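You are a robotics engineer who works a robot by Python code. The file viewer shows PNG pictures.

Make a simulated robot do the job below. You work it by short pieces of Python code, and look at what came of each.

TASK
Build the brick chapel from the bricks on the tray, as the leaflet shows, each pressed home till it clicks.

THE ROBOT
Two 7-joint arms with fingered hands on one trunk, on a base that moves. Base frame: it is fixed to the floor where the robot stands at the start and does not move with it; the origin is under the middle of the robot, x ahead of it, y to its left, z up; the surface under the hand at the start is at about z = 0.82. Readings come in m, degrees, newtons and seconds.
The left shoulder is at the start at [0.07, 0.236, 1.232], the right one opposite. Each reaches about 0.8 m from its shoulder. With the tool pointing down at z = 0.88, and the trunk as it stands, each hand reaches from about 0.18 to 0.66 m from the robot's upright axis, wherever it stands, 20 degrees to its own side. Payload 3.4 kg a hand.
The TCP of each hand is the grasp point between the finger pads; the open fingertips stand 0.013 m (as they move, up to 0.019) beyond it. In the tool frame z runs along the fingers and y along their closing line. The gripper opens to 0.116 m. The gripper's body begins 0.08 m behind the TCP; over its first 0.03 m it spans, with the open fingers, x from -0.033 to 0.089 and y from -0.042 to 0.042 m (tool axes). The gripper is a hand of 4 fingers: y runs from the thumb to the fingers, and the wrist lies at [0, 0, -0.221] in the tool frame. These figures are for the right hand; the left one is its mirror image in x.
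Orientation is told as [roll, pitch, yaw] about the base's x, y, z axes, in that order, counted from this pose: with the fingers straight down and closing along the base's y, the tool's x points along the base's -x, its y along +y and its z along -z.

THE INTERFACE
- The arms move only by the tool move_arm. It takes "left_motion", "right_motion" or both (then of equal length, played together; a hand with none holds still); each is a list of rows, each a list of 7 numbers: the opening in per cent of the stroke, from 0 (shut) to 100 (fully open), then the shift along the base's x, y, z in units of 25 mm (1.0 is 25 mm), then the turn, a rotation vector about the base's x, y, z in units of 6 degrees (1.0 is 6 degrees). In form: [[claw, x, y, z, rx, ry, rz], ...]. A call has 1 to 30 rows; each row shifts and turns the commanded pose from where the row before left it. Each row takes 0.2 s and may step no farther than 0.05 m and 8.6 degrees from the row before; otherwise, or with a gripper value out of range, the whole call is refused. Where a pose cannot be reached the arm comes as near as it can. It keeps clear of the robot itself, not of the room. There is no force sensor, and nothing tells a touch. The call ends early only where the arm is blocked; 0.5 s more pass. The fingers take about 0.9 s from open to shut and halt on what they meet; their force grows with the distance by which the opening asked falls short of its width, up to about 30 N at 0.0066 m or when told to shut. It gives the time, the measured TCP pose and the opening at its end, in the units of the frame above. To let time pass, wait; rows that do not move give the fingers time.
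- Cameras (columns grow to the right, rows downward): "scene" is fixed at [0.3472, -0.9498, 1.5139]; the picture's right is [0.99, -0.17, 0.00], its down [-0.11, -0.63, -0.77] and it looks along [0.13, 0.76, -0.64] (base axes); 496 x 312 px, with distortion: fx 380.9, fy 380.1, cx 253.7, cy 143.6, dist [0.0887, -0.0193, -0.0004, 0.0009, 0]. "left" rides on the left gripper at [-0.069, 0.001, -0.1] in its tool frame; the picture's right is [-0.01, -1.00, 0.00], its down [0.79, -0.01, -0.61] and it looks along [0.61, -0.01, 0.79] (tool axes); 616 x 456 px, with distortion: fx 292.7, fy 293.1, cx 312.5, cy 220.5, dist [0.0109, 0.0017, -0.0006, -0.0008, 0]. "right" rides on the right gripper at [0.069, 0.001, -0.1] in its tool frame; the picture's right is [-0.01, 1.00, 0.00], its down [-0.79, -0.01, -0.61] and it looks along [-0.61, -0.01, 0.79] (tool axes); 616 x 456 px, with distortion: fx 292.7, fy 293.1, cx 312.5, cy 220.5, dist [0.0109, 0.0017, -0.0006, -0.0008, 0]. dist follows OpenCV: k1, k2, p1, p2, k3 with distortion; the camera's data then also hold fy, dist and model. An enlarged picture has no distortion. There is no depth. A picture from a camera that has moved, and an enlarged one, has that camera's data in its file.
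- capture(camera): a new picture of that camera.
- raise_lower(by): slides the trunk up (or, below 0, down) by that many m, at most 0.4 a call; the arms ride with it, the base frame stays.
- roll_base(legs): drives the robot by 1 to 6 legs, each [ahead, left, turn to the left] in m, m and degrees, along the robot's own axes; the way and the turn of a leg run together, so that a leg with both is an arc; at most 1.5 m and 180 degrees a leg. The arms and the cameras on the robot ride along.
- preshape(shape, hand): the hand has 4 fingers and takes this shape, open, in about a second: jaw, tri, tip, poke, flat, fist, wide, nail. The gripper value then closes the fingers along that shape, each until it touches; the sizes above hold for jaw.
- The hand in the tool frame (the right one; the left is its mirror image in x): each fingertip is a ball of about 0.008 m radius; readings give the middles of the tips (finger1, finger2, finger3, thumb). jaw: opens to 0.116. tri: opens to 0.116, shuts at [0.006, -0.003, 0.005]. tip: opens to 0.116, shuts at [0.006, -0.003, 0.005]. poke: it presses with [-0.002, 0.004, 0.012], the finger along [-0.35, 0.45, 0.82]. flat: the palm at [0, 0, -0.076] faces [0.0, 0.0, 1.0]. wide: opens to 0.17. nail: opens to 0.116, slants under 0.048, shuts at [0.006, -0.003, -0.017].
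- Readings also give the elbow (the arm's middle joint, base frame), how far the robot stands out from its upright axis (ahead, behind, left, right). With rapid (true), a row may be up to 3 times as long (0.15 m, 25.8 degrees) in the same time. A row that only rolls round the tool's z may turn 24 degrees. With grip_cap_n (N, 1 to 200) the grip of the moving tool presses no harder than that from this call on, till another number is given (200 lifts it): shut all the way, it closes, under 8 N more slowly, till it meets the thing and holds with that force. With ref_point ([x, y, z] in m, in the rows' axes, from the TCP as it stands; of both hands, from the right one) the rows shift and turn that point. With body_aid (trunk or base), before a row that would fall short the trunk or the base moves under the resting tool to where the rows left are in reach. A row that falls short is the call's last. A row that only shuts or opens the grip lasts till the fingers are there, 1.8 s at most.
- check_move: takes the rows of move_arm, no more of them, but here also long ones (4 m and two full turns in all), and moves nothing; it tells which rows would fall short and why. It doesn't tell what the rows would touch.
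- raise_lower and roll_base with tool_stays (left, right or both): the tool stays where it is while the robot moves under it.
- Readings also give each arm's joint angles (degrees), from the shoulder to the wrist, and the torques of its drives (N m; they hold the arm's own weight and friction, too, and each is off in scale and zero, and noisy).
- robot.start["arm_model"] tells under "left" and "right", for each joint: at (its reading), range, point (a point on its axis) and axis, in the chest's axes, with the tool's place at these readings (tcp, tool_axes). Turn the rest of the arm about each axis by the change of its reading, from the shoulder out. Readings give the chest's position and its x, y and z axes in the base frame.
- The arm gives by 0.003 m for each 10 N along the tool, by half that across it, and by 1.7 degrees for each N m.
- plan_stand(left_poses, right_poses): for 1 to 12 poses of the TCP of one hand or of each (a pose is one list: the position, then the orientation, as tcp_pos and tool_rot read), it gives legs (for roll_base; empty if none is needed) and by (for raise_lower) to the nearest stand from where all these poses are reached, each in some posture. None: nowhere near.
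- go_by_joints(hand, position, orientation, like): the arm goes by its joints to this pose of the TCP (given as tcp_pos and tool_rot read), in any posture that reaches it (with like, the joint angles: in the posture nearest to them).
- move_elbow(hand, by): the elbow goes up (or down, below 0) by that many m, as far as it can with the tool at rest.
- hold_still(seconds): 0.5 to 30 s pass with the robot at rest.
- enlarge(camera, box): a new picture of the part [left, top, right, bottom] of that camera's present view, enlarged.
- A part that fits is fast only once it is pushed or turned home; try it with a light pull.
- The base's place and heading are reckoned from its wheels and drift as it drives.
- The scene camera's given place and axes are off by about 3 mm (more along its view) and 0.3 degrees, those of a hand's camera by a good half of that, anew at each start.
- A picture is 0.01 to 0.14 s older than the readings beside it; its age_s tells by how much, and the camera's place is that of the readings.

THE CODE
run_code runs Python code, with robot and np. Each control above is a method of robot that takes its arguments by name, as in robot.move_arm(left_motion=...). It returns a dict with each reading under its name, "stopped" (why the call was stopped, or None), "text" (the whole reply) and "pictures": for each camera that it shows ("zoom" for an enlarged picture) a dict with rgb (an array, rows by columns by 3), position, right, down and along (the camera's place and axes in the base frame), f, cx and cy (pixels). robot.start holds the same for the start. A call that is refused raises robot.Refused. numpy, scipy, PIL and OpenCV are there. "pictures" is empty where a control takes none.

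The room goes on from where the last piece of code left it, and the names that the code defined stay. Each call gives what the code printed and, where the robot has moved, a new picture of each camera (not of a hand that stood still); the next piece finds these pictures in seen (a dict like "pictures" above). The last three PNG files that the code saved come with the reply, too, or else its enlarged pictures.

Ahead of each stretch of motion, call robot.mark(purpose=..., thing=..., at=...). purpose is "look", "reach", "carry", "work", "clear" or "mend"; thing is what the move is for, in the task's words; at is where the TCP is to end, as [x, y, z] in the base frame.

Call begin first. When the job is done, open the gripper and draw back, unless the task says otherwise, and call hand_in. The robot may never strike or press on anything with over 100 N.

Request:
begin()

```text
The code runs in /workdir/runs/start0.
time: 0.0
left_tcp_pos: [0.4866, -0.0442, 1.1473]
left_tool_rot: [0.0, 0.0, 0.0]
left_opening: 0.1161
left_shape: jaw
left_fingertips: [[-0.0186, 0.0654, 0.0047], [0.0194, 0.0653, 0.0054], [0.0193, -0.0663, 0.0049], [-0.0183, -0.0657, 0.005]]
left_joint angles: [102.8, 1.6, -81.5, 65.5, -81.8, 103.1, -24.2]
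left_joint torques: [15.3, 1.91, 5.91, -0.09, -0.01, 0.0, -0.33]
left_elbow: [0.3349, 0.2124, 1.2989]
right_tcp_pos: [0.3422, -0.3297, 1.1423]
right_tool_rot: [0.0, 0.1, 0.0]
right_opening: 0.116
right_shape: jaw
right_fingertips: [[0.0191, 0.0657, 0.0053], [-0.0189, 0.0661, 0.0049], [-0.019, -0.066, 0.0055], [0.019, -0.0658, 0.0058]]
right_joint angles: [64.0, 81.7, -35.5, 126.2, -75.2, 115.1, 136.1]
right_joint torques: [6.01, 4.0, 4.73, -1.61, 0.03, 0.0, 0.04]
right_elbow: [0.1326, -0.5041, 1.2259]
trunk travel left (down, up): [-0.739, 0.201]
robot x, y, heading: [-0.0003, -0.0001, -0.1]
stands out: [0.582, 0.263, 0.29, 0.576]
chest position: [0.0033, -0.0024, 1.2331]
chest axes: [[1.0, 0.0, -0.0025], [0.0, 1.0, 0.0016], [0.0025, -0.0016, 1.0]]
at 0 s; pictures: scene, right, left
```

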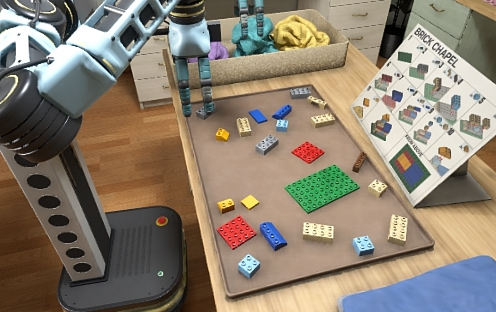

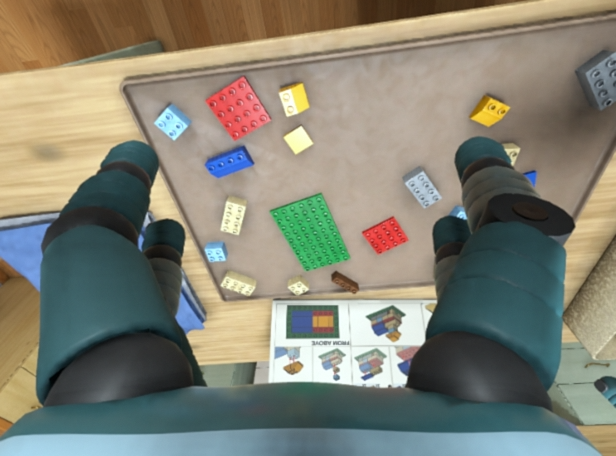

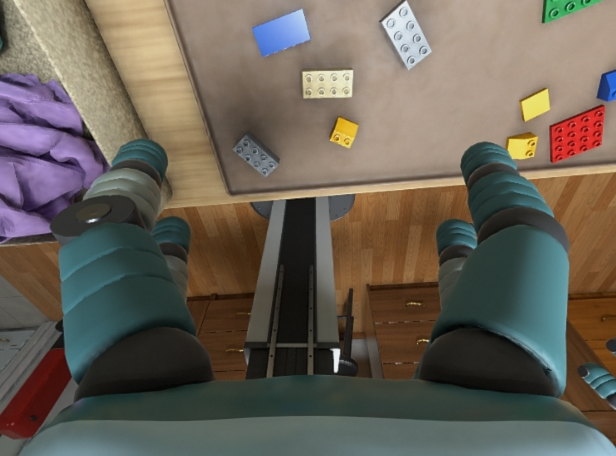

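```python
import numpy as np, cv2
from PIL import Image
print(robot.start.keys())
print({k:(v if k!='rgb' else v.shape) for k,v in robot.start['pictures']['scene'].items()})
r=robot.enlarge(camera='scene',box=[345,20,496,210])
print(r['text'])
z=r['pictures']['zoom'];print(z['rgb'].shape)
Image.fromarray(z['rgb']).save('leaf.png')
```

```text
dict_keys(['stopped', 'text', 'time', 'left_tcp_pos', 'left_tool_rot', 'left_opening', 'left_shape', 'left_fingertips', 'left_joint angles', 'left_joint torques', 'left_elbow', 'right_tcp_pos', 'right_tool_rot', 'right_opening', 'right_shape', 'right_fingertips', 'right_joint angles', 'right_joint torques', 'right_elbow', 'trunk travel left (down, up)', 'robot x, y, heading', 'stands out', 'chest position', 'chest axes', 'pictures', 'arm_model'])
{'position': array([ 0.3472, -0.9498,  1.5139]), 'right': array([ 0.986 , -0.1667,  0.    ]), 'down': array([-0.1069, -0.6322, -0.7674]), 'along': array([ 0.1279,  0.7567, -0.6412]), 'f': 380.9, 'cx': 253.7, 'cy': 143.6, 'fy': 380.1, 'dist': array([ 0.0887, -0.0193, -0.0004,  0.0009,  0.    ]), 'model': 'radial', 'age_s': 0.025, 'rgb': (312, 496, 3)}
1.66 times; it has an f, cx and cy of its own
(312, 496, 3)
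at 0 s; pictures: leaf.png
```

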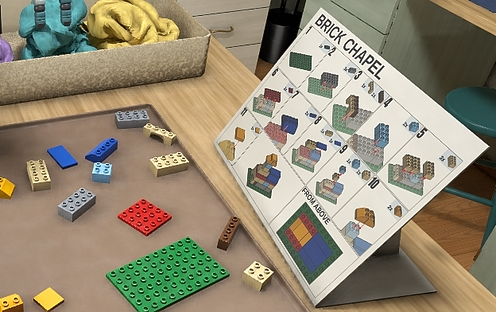

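```python
def zoom(cam,box,name=None,scale=2):
    r=robot.enlarge(camera=cam,box=box)
    z=r['pictures']['zoom']
    print(r['text'],z['rgb'].shape)
    if name:
        im=Image.fromarray(z['rgb']); 
        if scale!=1: im=im.resize((im.width*scale,im.height*scale),Image.BICUBIC)
        im.save(name)
    return z
z1=zoom('scene',[380,40,462,92],'l1.png')
z2=zoom('scene',[355,75,437,127],'l2.png')
z3=zoom('scene',[410,70,492,122],'l3.png')
```

```text
6.01 times; it has an f, cx and cy of its own (312, 496, 3)
6.01 times; it has an f, cx and cy of its own (312, 496, 3)
6.04 times; it has an f, cx and cy of its own (312, 496, 3)
at 0 s; pictures: l1.png, l2.png, l3.png
```

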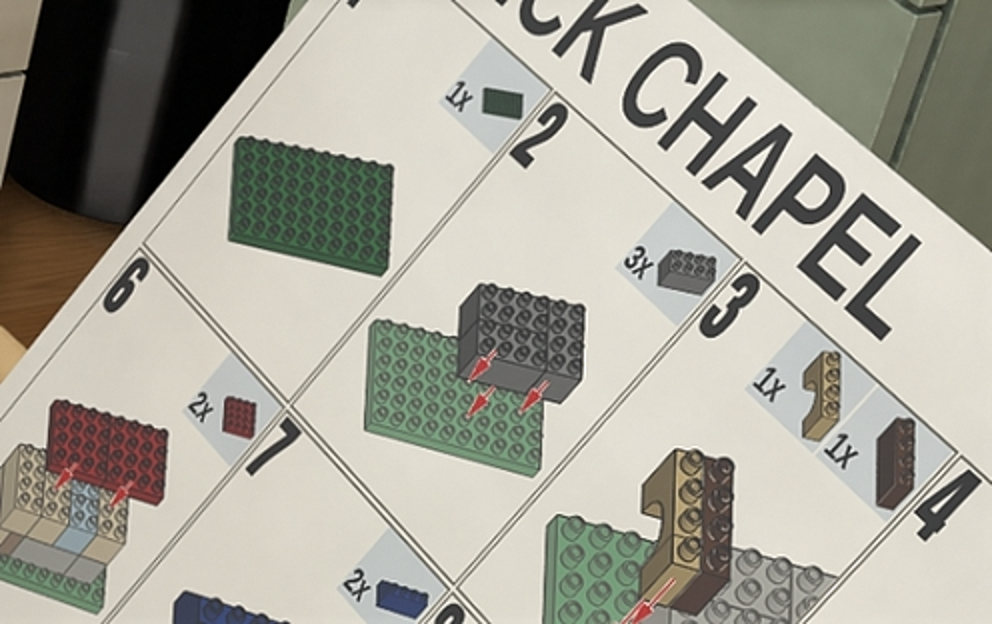

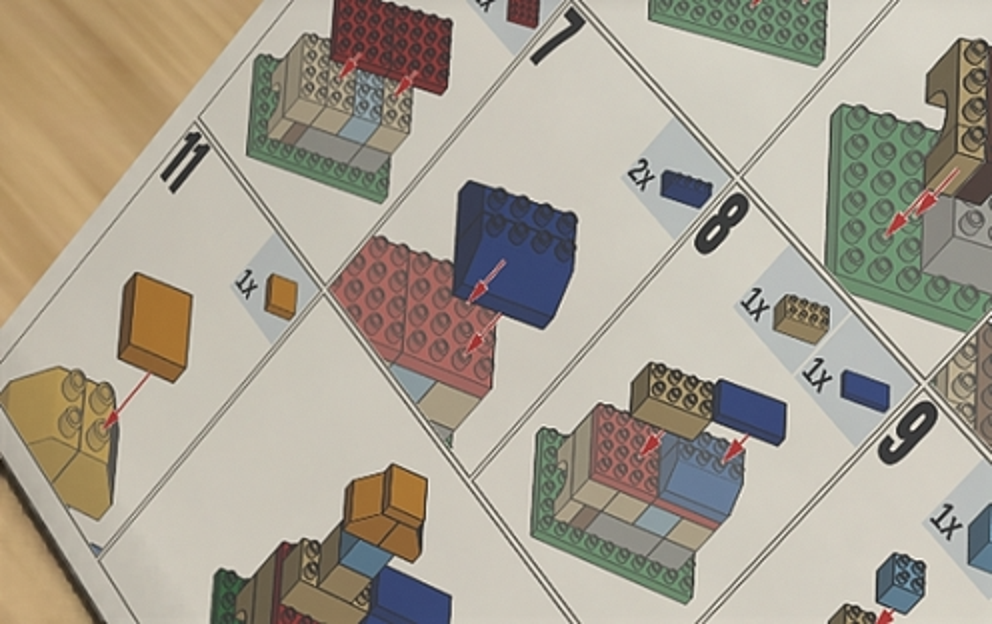

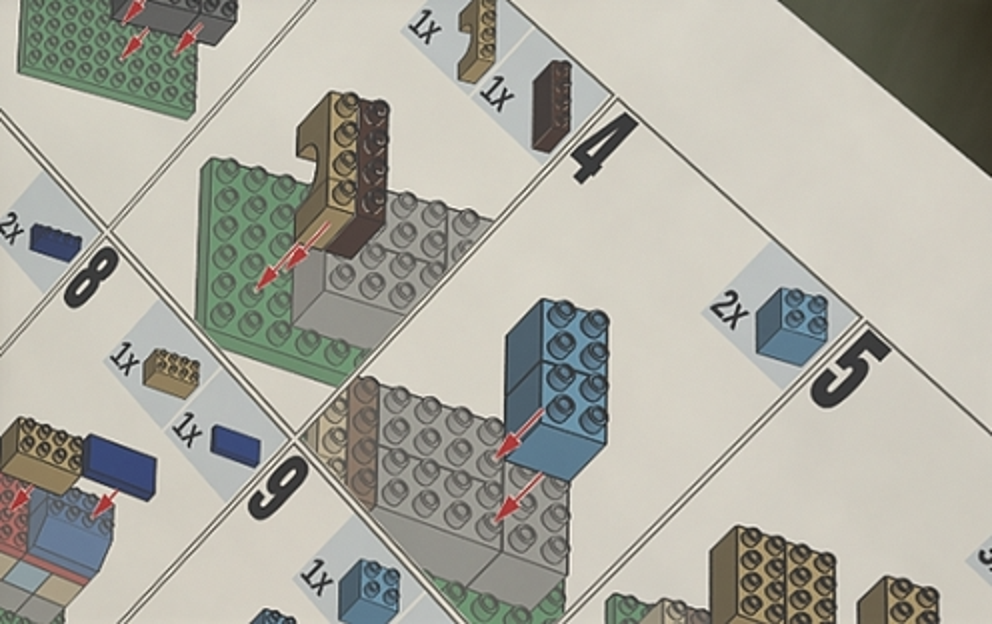

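```python
print({k:v for k,v in z1.items() if k!='rgb'})
def ray(cam,u,v):
    u=np.asarray(u,float);v=np.asarray(v,float)
    fy=cam.get('fy',cam['f'])
    x=(u-cam['cx'])/cam['f'];y=(v-cam['cy'])/fy
    if 'dist' in cam and cam['dist'] is not None and np.any(np.asarray(cam['dist'])!=0):
        K=np.array([[cam['f'],0,cam['cx']],[0,fy,cam['cy']],[0,0,1]])
        p=cv2.undistortPoints(np.stack([u,v],-1).reshape(-1,1,2),K,np.asarray(cam['dist'],float)).reshape(u.shape+(2,))
        x=p[...,0];y=p[...,1]
    d=x[...,None]*np.asarray(cam['right'])+y[...,None]*np.asarray(cam['down'])+np.asarray(cam['along'])
    return d
def proj(cam,P):
    P=np.asarray(P,float)-np.asarray(cam['position'])
    M=np.stack([cam['right'],cam['down'],cam['along']],1)
    Q=P@np.linalg.inv(M).T
    x=Q[...,0]/Q[...,2];y=Q[...,1]/Q[...,2]
    if 'dist' in cam and cam['dist'] is not None:
        k1,k2,p1,p2,k3=cam['dist'];r2=x*x+y*y
        s=1+k1*r2+k2*r2**2+k3*r2**3
        x,y=x*s+2*p1*x*y+p2*(r2+2*x*x),y*s+p1*(r2+2*y*y)+2*p2*x*y
    return np.stack([cam['f']*x+cam['cx'],cam.get('fy',cam['f'])*y+cam['cy']],-1)
def onz(cam,u,v,z):
    d=ray(cam,u,v);p=np.asarray(cam['position'])
    t=(z-p[2])/d[...,2]
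    return p+t[...,None]*d
SC=robot.start['pictures']['scene']
tiles=[]
for x0 in [345,410]:
  pass
for y0 in range(15,210,42):
    for x0 in [340,395,414]:
        r=robot.enlarge(camera='scene',box=[x0,y0,x0+82,y0+52]); tiles.append(r['pictures']['zoom'])
print(len(tiles))
def mosaic(tiles,P):
    out=np.zeros(P.shape[:2]+(3,),np.float32);W=np.zeros(P.shape[:2],np.float32)
    for t in tiles:
        uv=proj(t,P).astype(np.float32);h,w=t['rgb'].shape[:2]
        wt=np.clip(np.minimum(np.minimum(uv[...,0],w-1-uv[...,0]),np.minimum(uv[...,1],h-1-uv[...,1])),0,30)
        im=cv2.remap(t['rgb'],uv[...,0],uv[...,1],cv2.INTER_CUBIC).astype(np.float32)
        out+=im*wt[...,None];W+=wt
    return (out/np.maximum(W,1e-6)[...,None]).clip(0,255).astype(np.uint8)
U,V=np.meshgrid(np.arange(340,496,0.2),np.arange(15,215,0.2))
P=SC['position']+ray(SC,U,V)
M=mosaic(tiles,P);Image.fromarray(M).save('m.png');print(M.shape)
```

```text
{'position': array([ 0.3472, -0.9498,  1.5139]), 'right': array([ 0.986 , -0.1667,  0.    ]), 'down': array([-0.1069, -0.6322, -0.7674]), 'along': array([ 0.1279,  0.7567, -0.6412]), 'f': 2290.7, 'cx': -736.2, 'cy': 614.3, 'age_s': 0.025}
15
(1000, 780, 3)
at 0 s; pictures: m.png
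```

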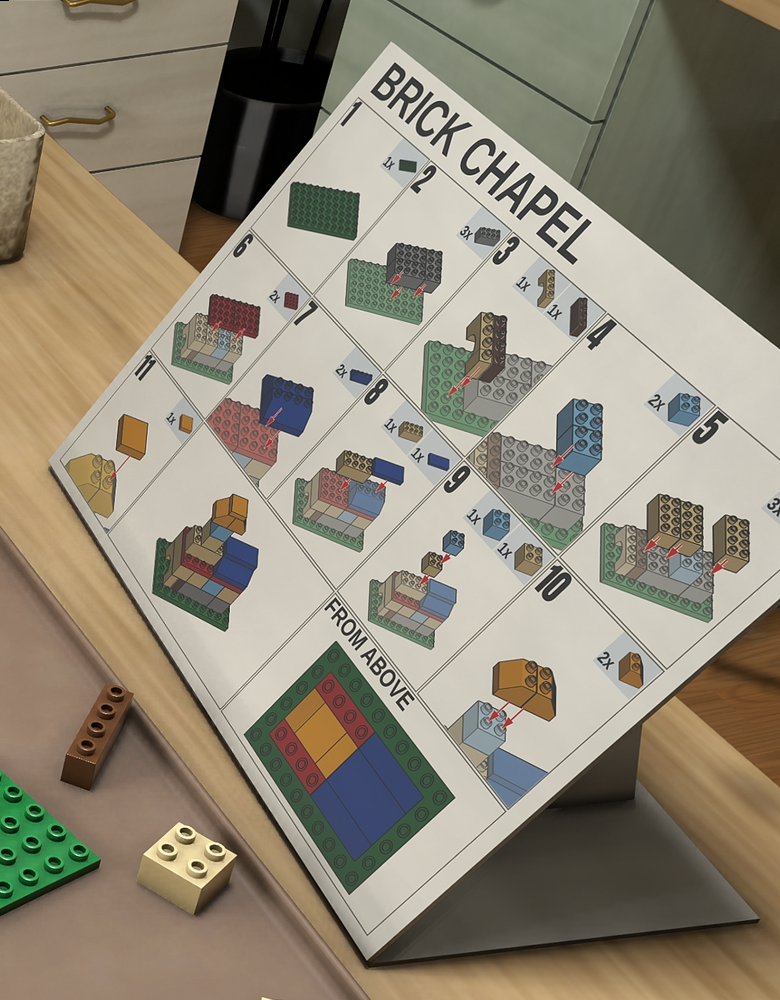

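```python
def m2ray(p):
    p=np.array(p,float)
    return ray(SC,340+p[:,0]*0.2,15+p[:,1]*0.2)
A=np.linalg.inv(np.stack([SC['right'],SC['down'],SC['along']],1))
src=m2ray([[360,98],[715,408],[366,936],[62,460]])@A.T
src=src[:,:2]/src[:,2:]
dst=np.array([[0,0],[4*400,0],[5*400,3*430],[0,3*430]],np.float32)
H=cv2.getPerspectiveTransform(dst,src.astype(np.float32))
def leafview(x0,y0,x1,y1,s=1):
    X,Y=np.meshgrid(np.arange(x0,x1,1/s),np.arange(y0,y1,1/s))
    q=np.stack([X,Y,np.ones_like(X)],-1)@H.T
    q=q/q[...,2:]
    P=SC['position']+q@np.linalg.inv(A).T
    return mosaic(tiles,P)
L=leafview(-40,-40,2040,1330,0.75);Image.fromarray(L).save('leaf.png')
Image.fromarray(leafview(0,0,1000,470,1.5)).save('la.png')
Image.fromarray(leafview(1000,0,2000,470,1.5)).save('lb.png')
```

```text
at 0 s; pictures: leaf.png, la.png, lb.png
```

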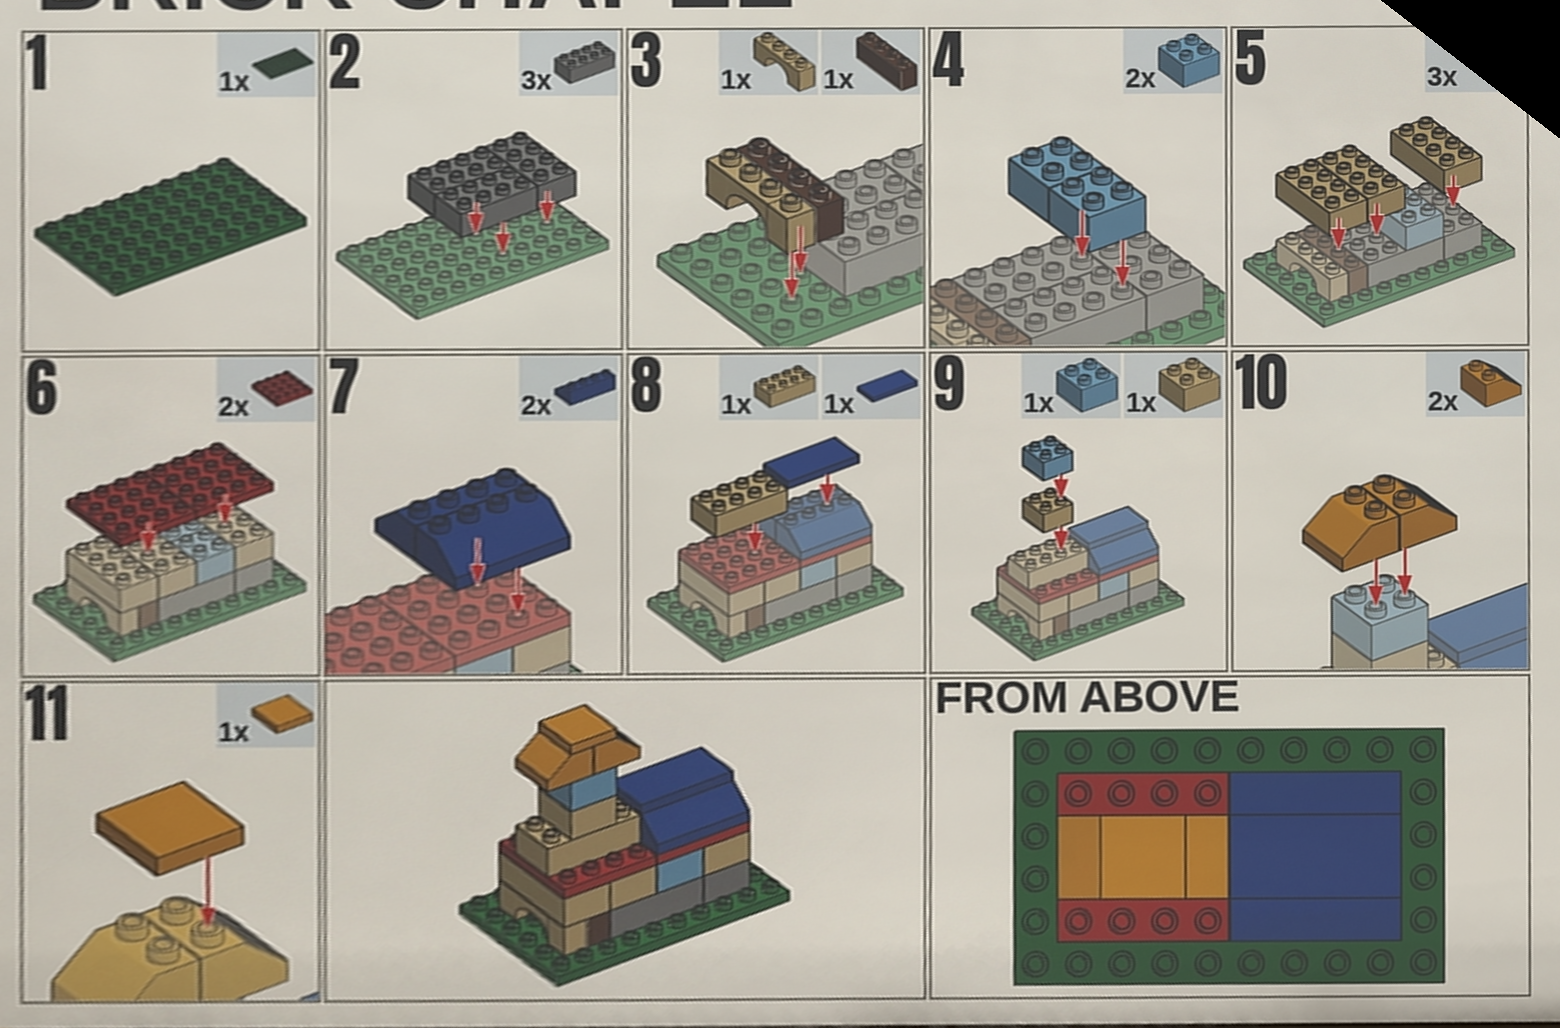

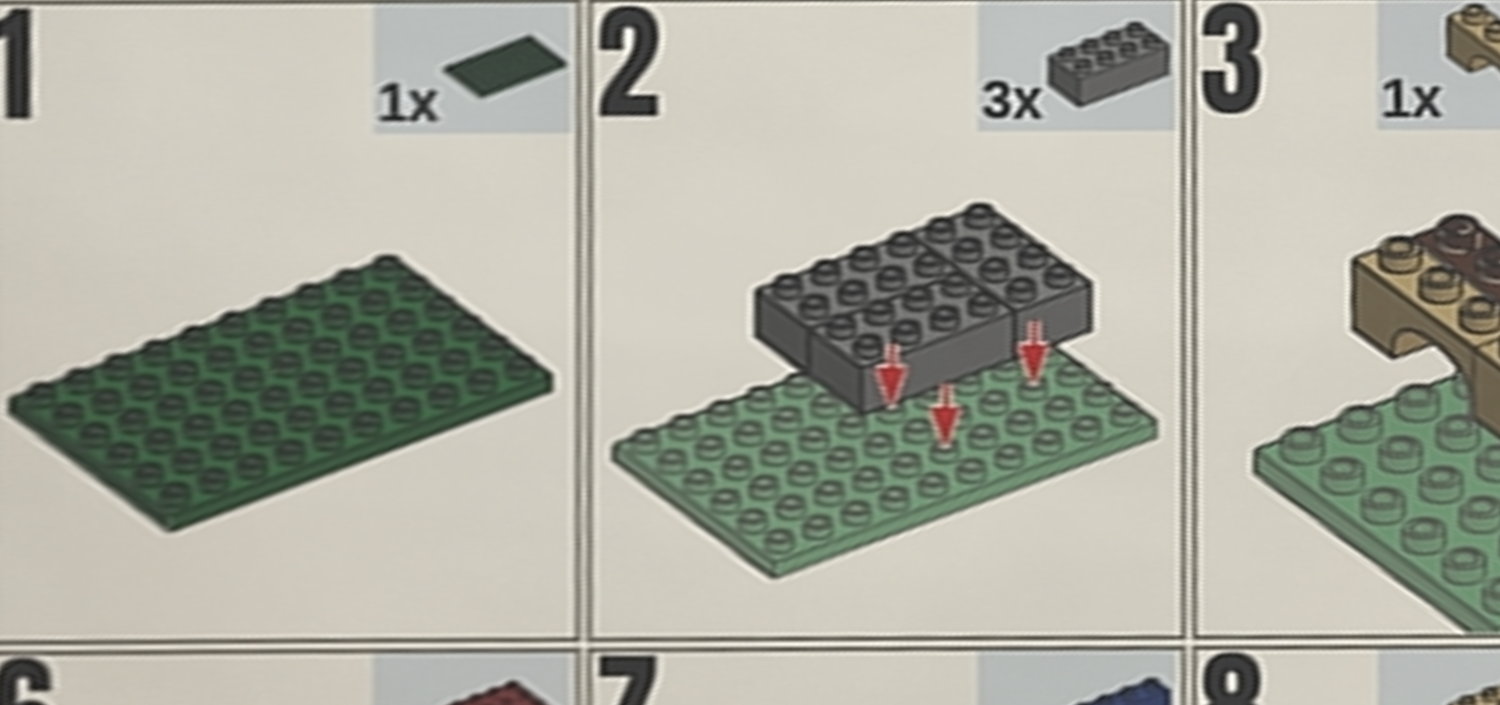

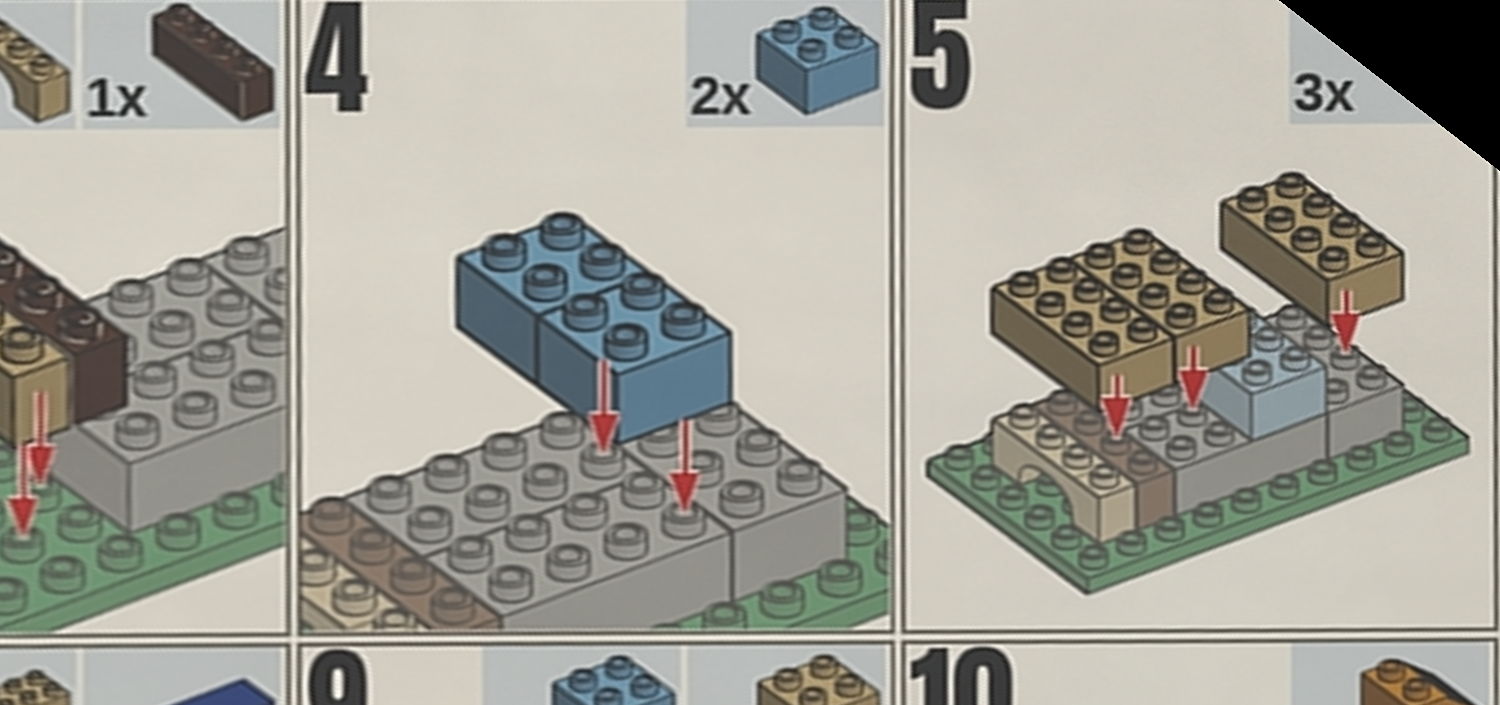

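```python
Image.fromarray(leafview(0,430,1200,870,1.3)).save('la.png')
Image.fromarray(leafview(1000,430,2000,870,1.5)).save('lb.png')
Image.fromarray(leafview(0,860,1200,1300,1.3)).save('lc.png')
```

```text
at 0 s; pictures: la.png, lb.png, lc.png
```

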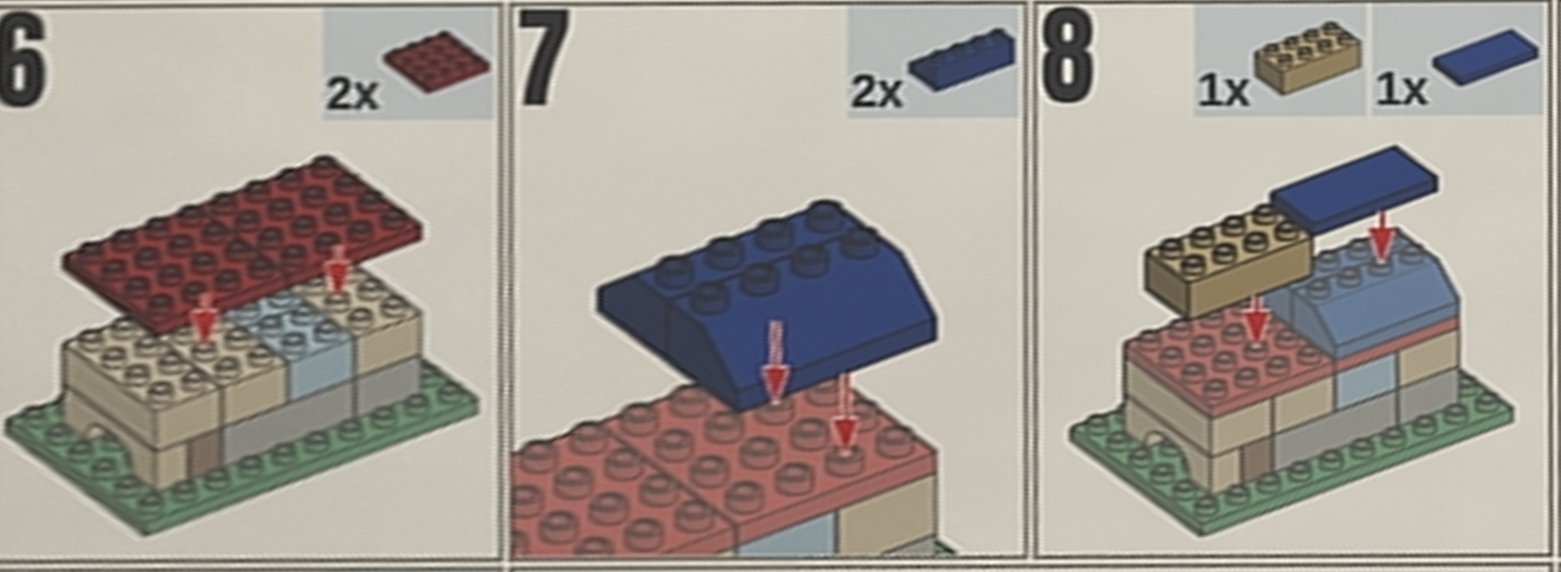

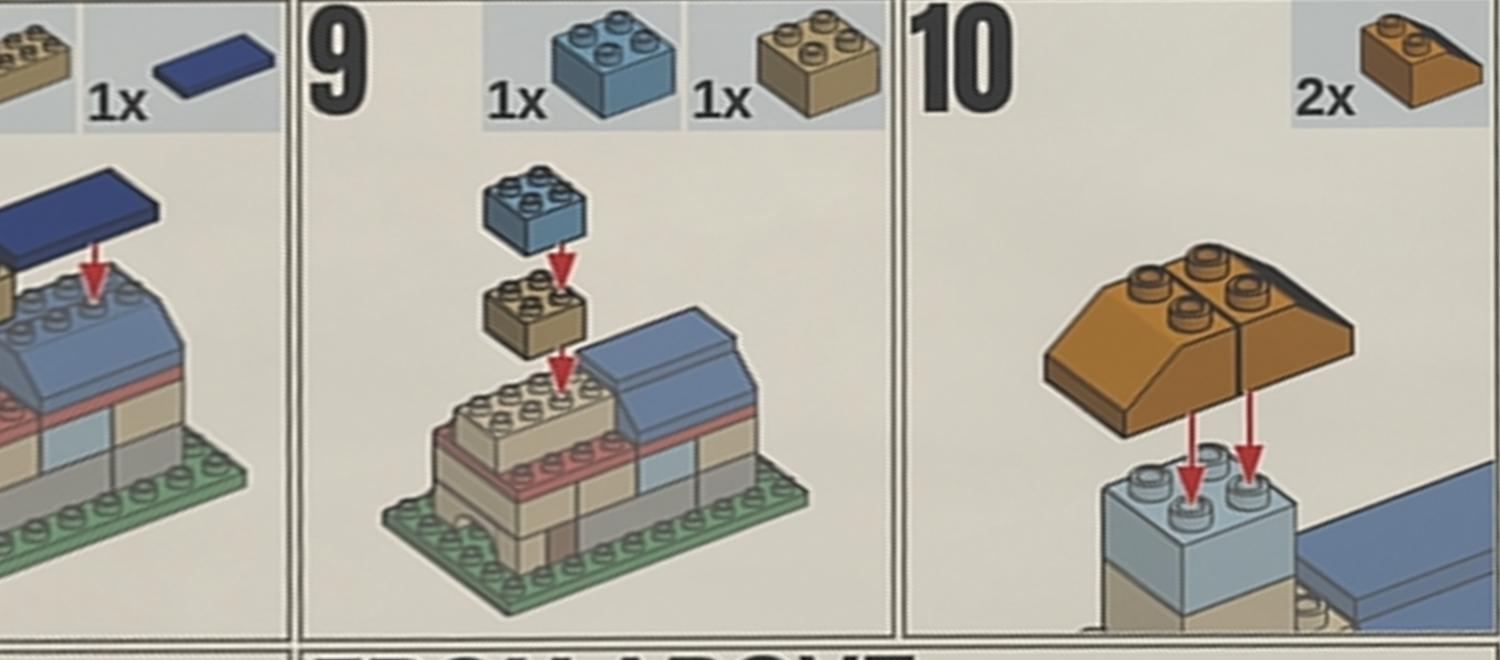

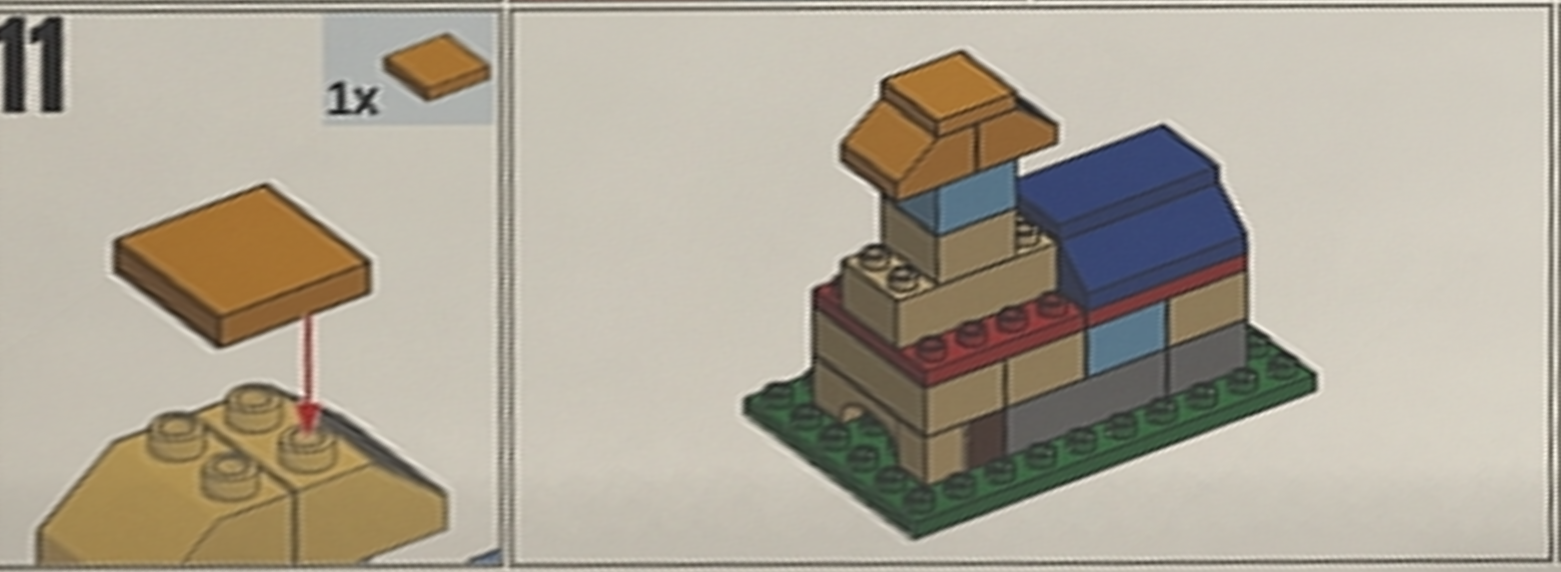

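```python
def scan(cam,xs,ys,w=82,h=52):
    T=[]
    for y0 in ys:
        for x0 in xs:
            T.append(robot.enlarge(camera=cam,box=[int(x0),int(y0),int(x0+w),int(y0+h)])['pictures']['zoom'])
    return T
T0=scan('scene',range(170,400,72),range(75,262,44))
U,V=np.meshgrid(np.arange(172,440,0.2),np.arange(76,300,0.2))
P=SC['position']+ray(SC,U,V)
M=mosaic(T0,P);Image.fromarray(M).save('m.png');print(M.shape)
```

```text
(1120, 1340, 3)
at 0 s; pictures: m.png
```

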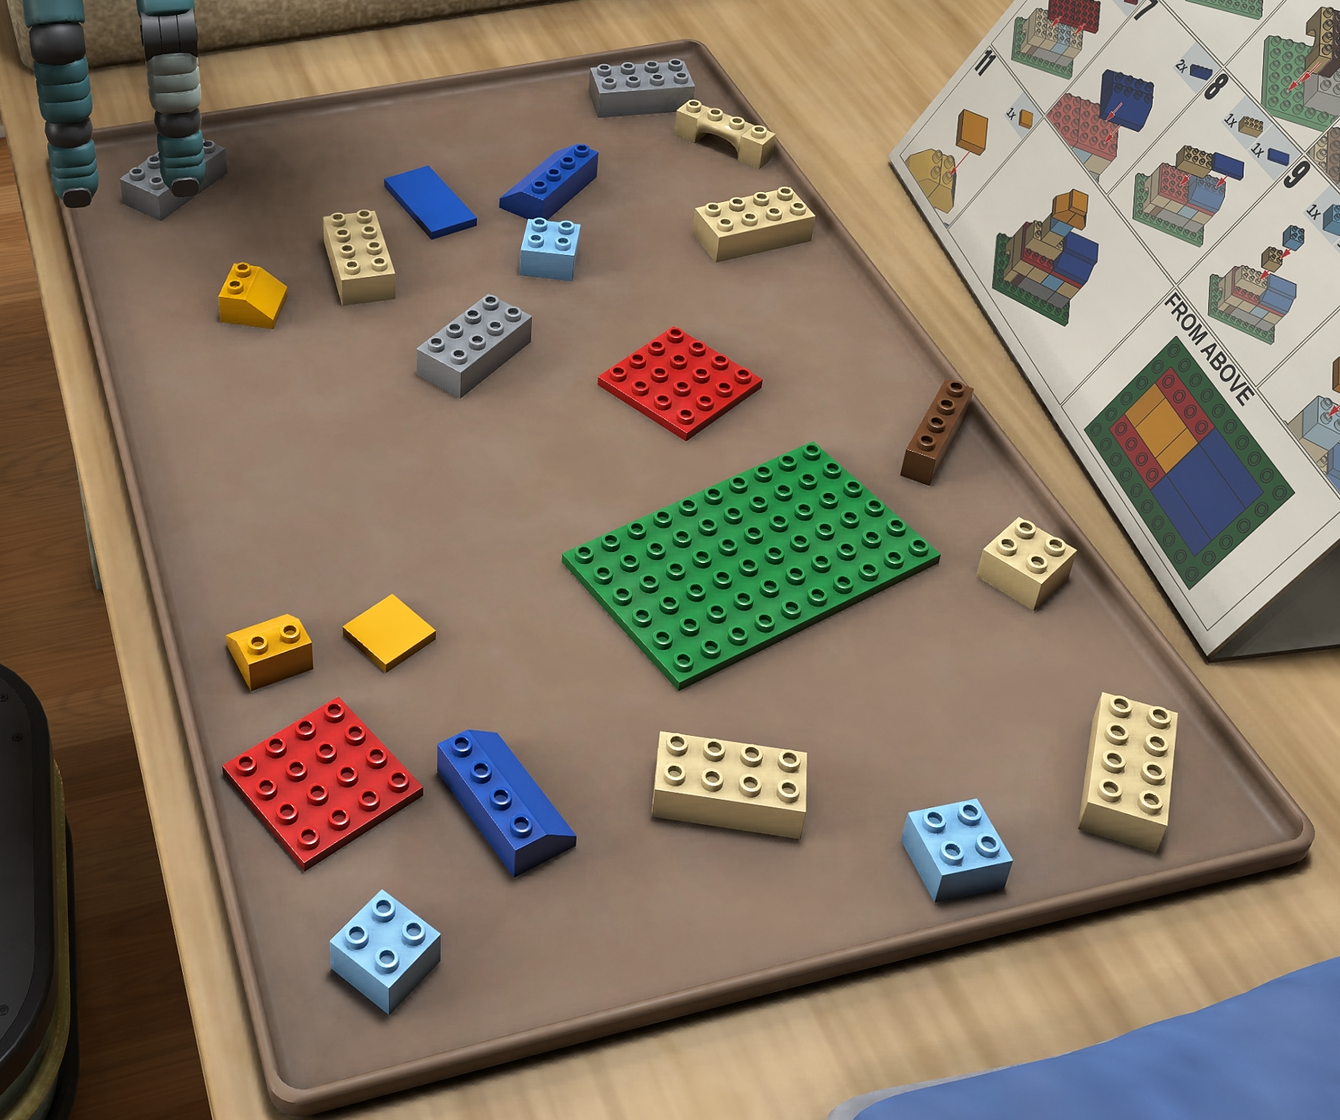

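```python
import time
RC=robot.start['pictures']['right'];LC=robot.start['pictures']['left']
for c in (RC,LC): print({k:v for k,v in c.items() if k!='rgb'})
print(robot.start['arm_model'])
TR0=scan('right',range(120,520,92),range(30,300,66),102,76)
TL0=scan('left',range(190,516,81),range(0,140,66),102,76)
def topview(T,x0,x1,y0,y1,z,res=0.0005):
    # picture: up = +x, left = +y
    X,Y=np.meshgrid(np.arange(x1,x0,-res),np.arange(y1,y0,-res),indexing='ij')
    return mosaic(T,np.stack([X,Y,np.full_like(X,z)],-1))
Image.fromarray(topview(T0,0.2,0.8,-0.55,0.2,0.83)).save('ts.png')
Image.fromarray(topview(TR0,0.2,0.8,-0.55,0.2,0.83)).save('tr.png')
Image.fromarray(topview(TL0,0.2,0.8,-0.55,0.2,0.83)).save('tl.png')
```

```text
{'position': array([ 0.2747, -0.3298,  1.2421]), 'right': array([0.0101, 1.    , 0.0011]), 'down': array([ 0.7945, -0.0086,  0.6073]), 'along': array([ 0.6073, -0.0053, -0.7945]), 'f': 292.7, 'cx': 312.5, 'cy': 220.5, 'fy': 293.1, 'dist': array([ 0.0109,  0.0017, -0.0006, -0.0008,  0.    ]), 'model': 'radial', 'age_s': 0.048}
{'position': array([ 0.5543, -0.0444,  1.2472]), 'right': array([ 1.03e-02, -1.00e+00, -8.00e-04]), 'down': array([-0.7947, -0.0088,  0.6069]), 'along': array([-0.6069, -0.0056, -0.7948]), 'f': 292.7, 'cx': 312.5, 'cy': 220.5, 'fy': 293.1, 'dist': array([ 0.0109,  0.0017, -0.0006, -0.0008,  0.    ]), 'model': 'radial', 'age_s': 0.021}
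{'left': {'at': [102.8, 1.56, -81.55, 65.51, -81.84, 103.09, -24.16], 'range': [[-66.0, 170.0], [-23.0, 147.0], [-147.0, 147.0], [2.0, 144.0], [-164.0, 164.0], [-115.0, 115.0], [-172.0, 172.0]], 'point': [[0.0669, 0.1711, 0.0], [0.0669, 0.238, -0.0001], [0.1468, 0.2403, 0.0183], [0.3331, 0.2172, 0.0654], [0.3973, 0.1434, 0.0918], [0.4794, -0.0399, 0.1393], [0.4796, -0.04, 0.0843]], 'axis': [[0.0, -1.0, 0.0016], [-0.224, 0.0015, 0.9746], [-0.9742, -0.0276, -0.2238], [0.2254, -0.1485, -0.9629], [-0.3978, 0.8882, -0.2301], [0.9123, 0.4094, 0.0031], [-0.0044, 0.0021, 1.0]], 'slides': [False, False, False, False, False, False, False], 'tcp': [0.4803, -0.0403, -0.0821], 'tool_axes': [[-1.0, -0.0001, -0.0044], [-0.0001, 1.0, -0.0021], [0.0044, -0.0021, -1.0]]}, 'right': {'at': [64.04, 81.67, -35.52, 126.21, -75.22, 115.11, 136.07], 'range': [[-66.0, 170.0], [-23.0, 147.0], [-147.0, 147.0], [2.0, 144.0], [-164.0, 164.0], [-115.0, 115.0], [-172.0, 172.0]], 'point': [[0.0669, -0.1673, 0.0005], [0.0669, -0.2342, 0.0006], [0.0776, -0.3154, -0.0044], [0.1276, -0.5024, -0.0024], [0.2062, -0.4604, 0.0457], [0.3355, -0.3256, 0.1334], [0.3357, -0.3257, 0.0784]], 'axis': [[0.0, -1.0, 0.0016], [-0.4355, -0.0014, -0.9002], [0.1305, -0.9895, -0.0616], [-0.4718, -0.1166, 0.874], [0.6265, 0.6531, 0.4254], [-0.7202, 0.6937, -0.0044], [0.004, -0.0022, -1.0]], 'slides': [False, False, False, False, False, False, False], 'tcp': [0.3364, -0.3261, -0.088], 'tool_axes': [[-1.0, 0.0, -0.004], [0.0, 1.0, -0.0022], [0.004, -0.0022, -1.0]]}}
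at 0 s; pictures: ts.png, tr.png, tl.png
```

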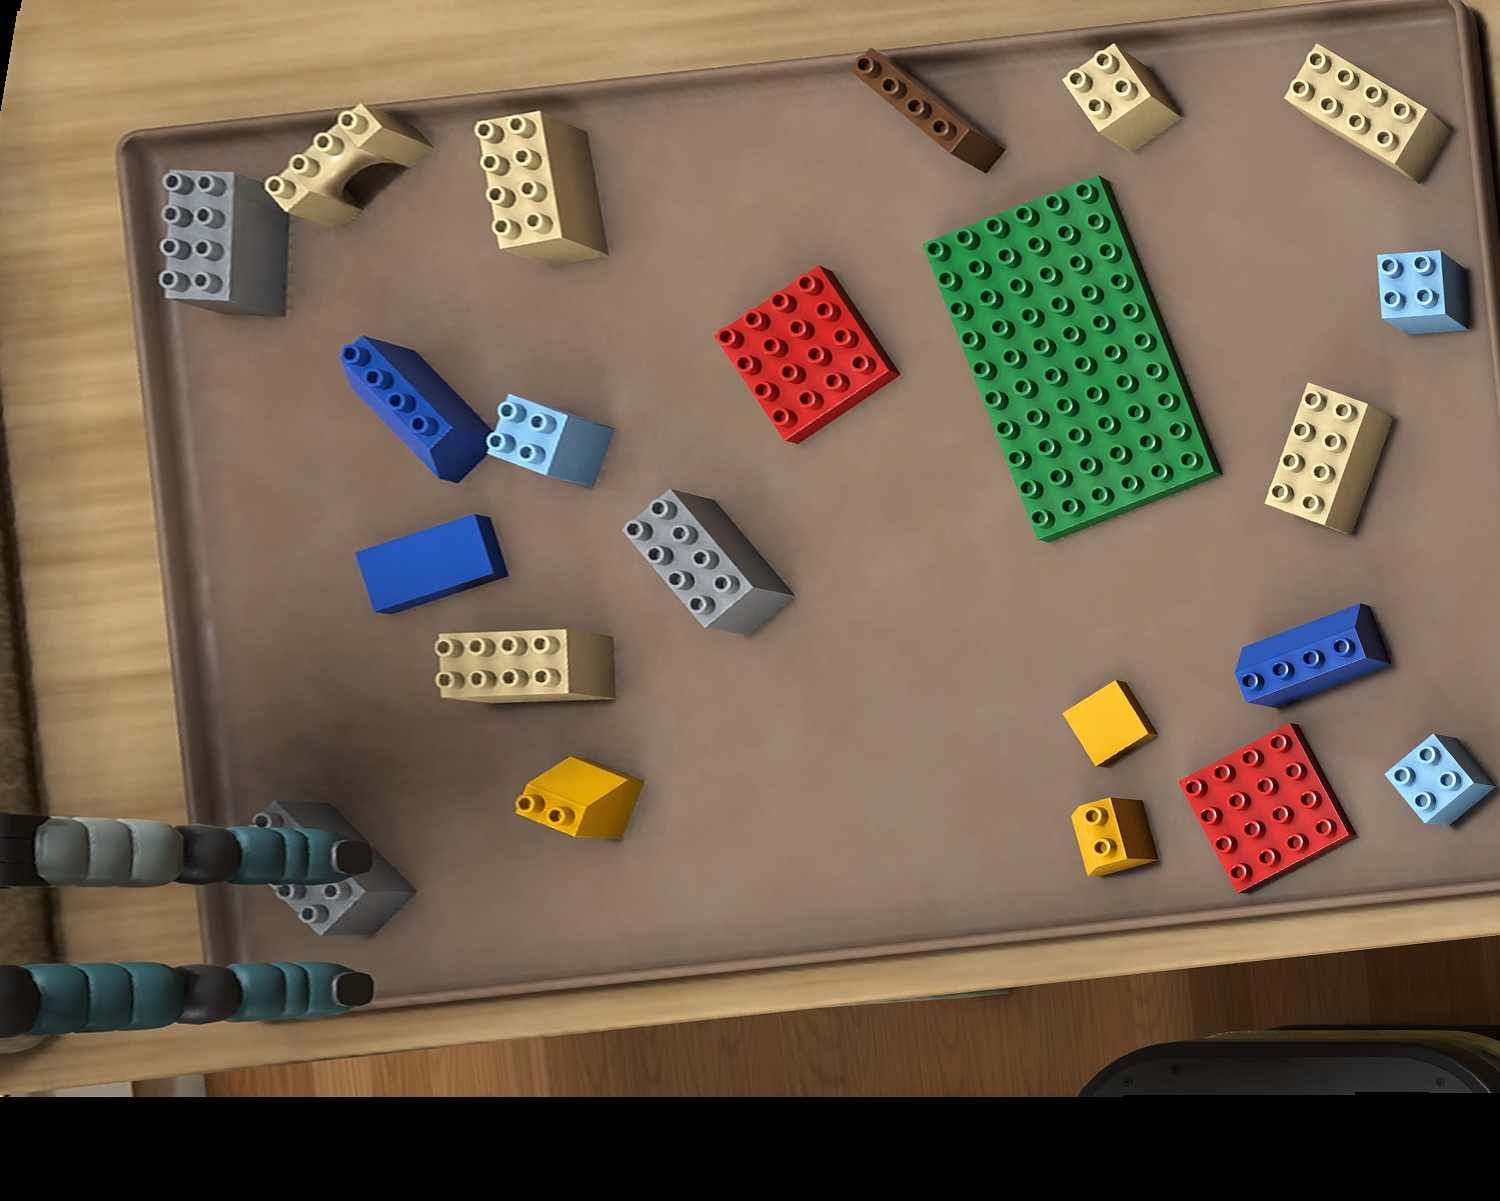

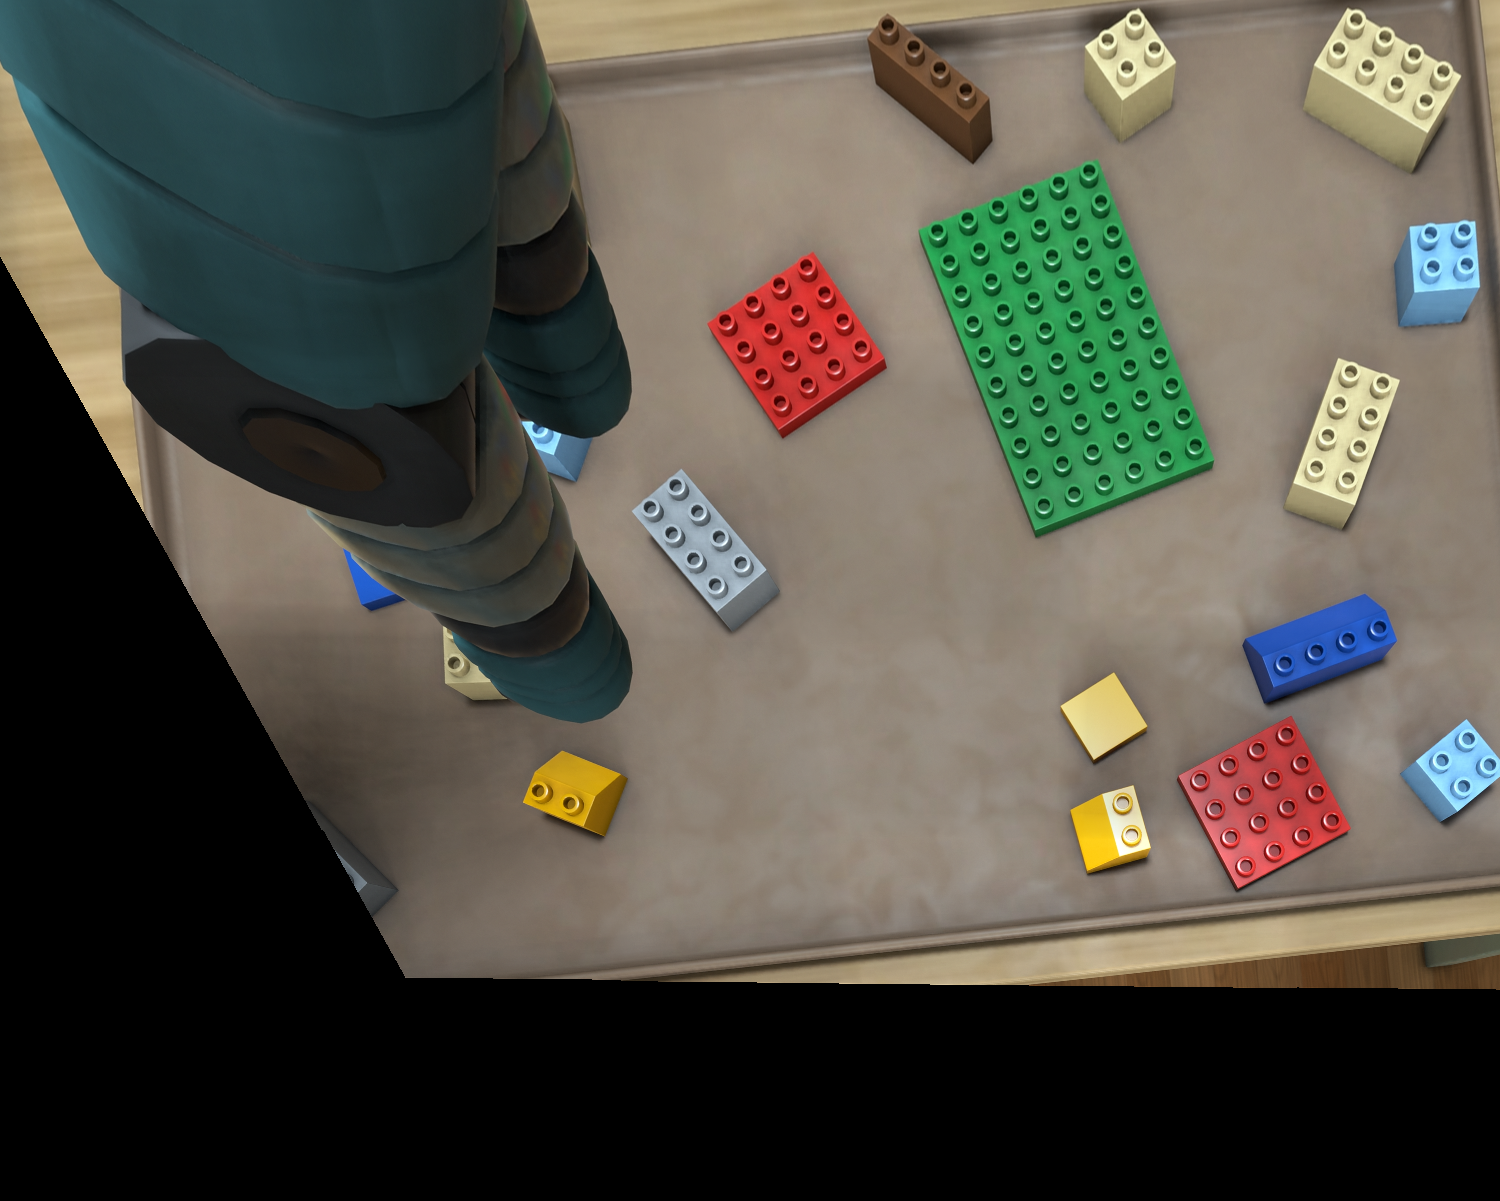

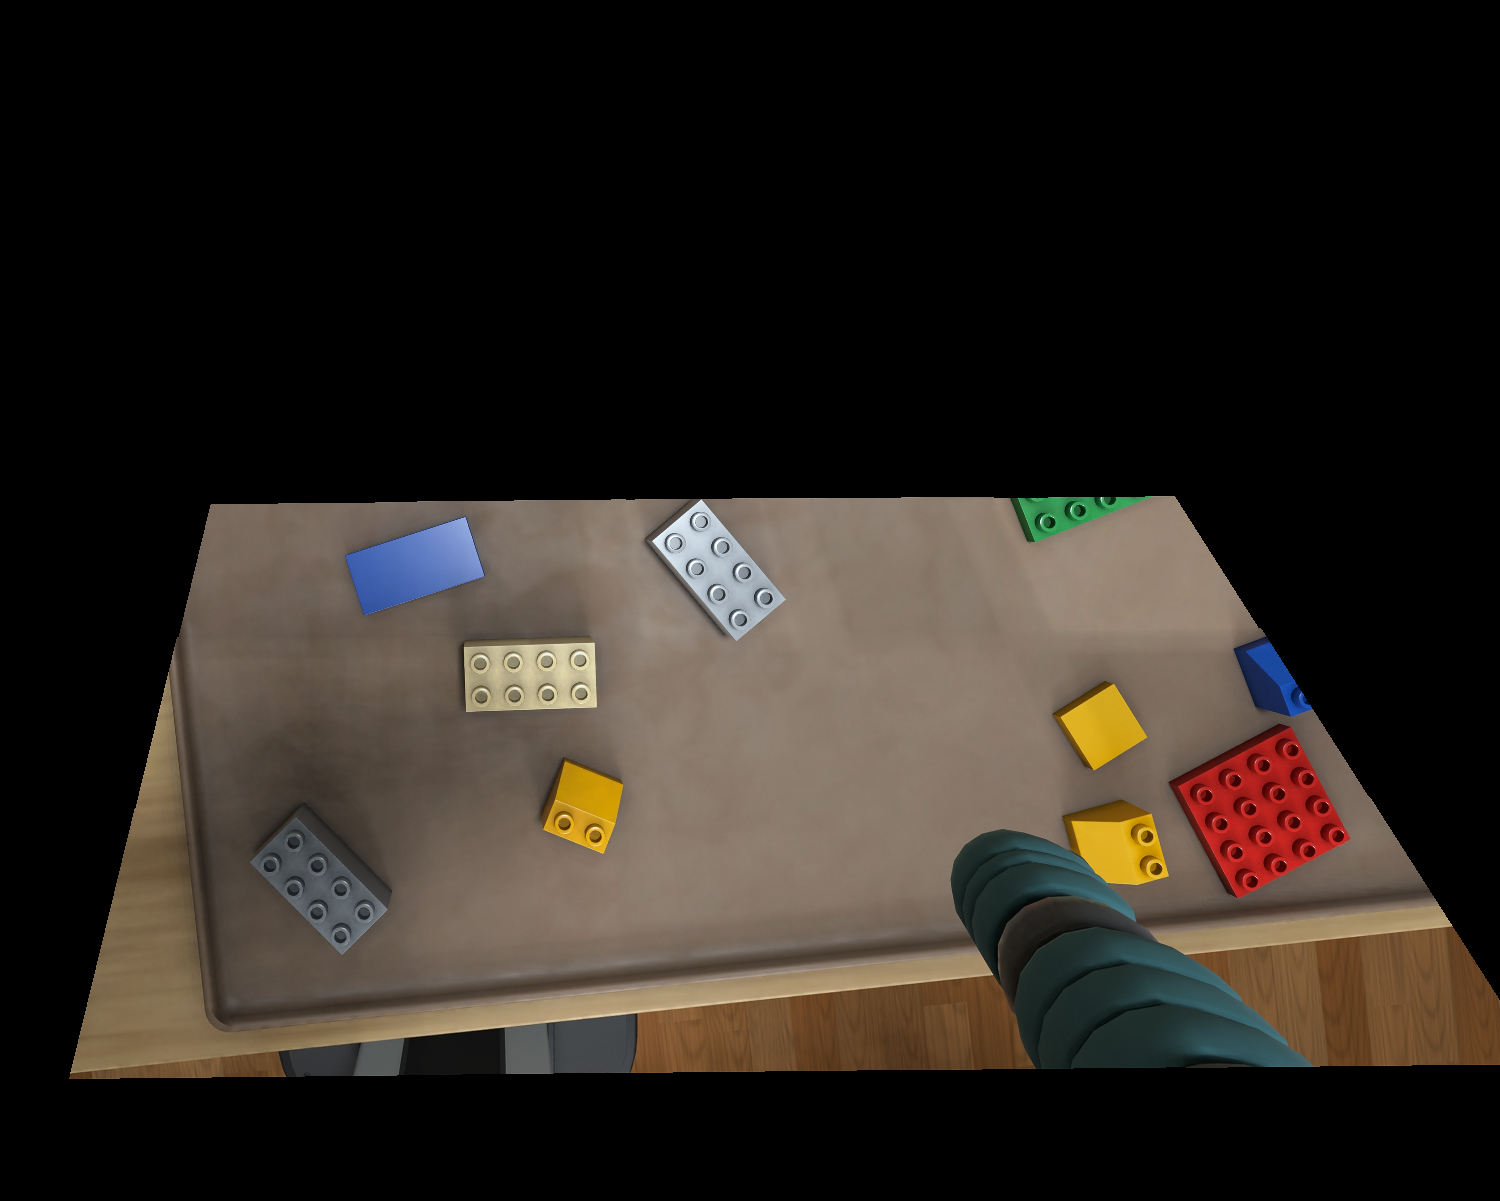

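```python
z=zoom('scene',[20,110,300,312],'a.png',2)
z=zoom('left',[180,170,460,390],'b.png',2)
z=zoom('right',[0,0,308,228],'c.png',2)
```

```text
1.56 times; it has an f, cx and cy of its own (312, 496, 3)
2.08 times; it has an f, cx and cy of its own (456, 616, 3)
2.02 times; it has an f, cx and cy of its own (456, 616, 3)
at 0 s; pictures: a.png, b.png, c.png
```

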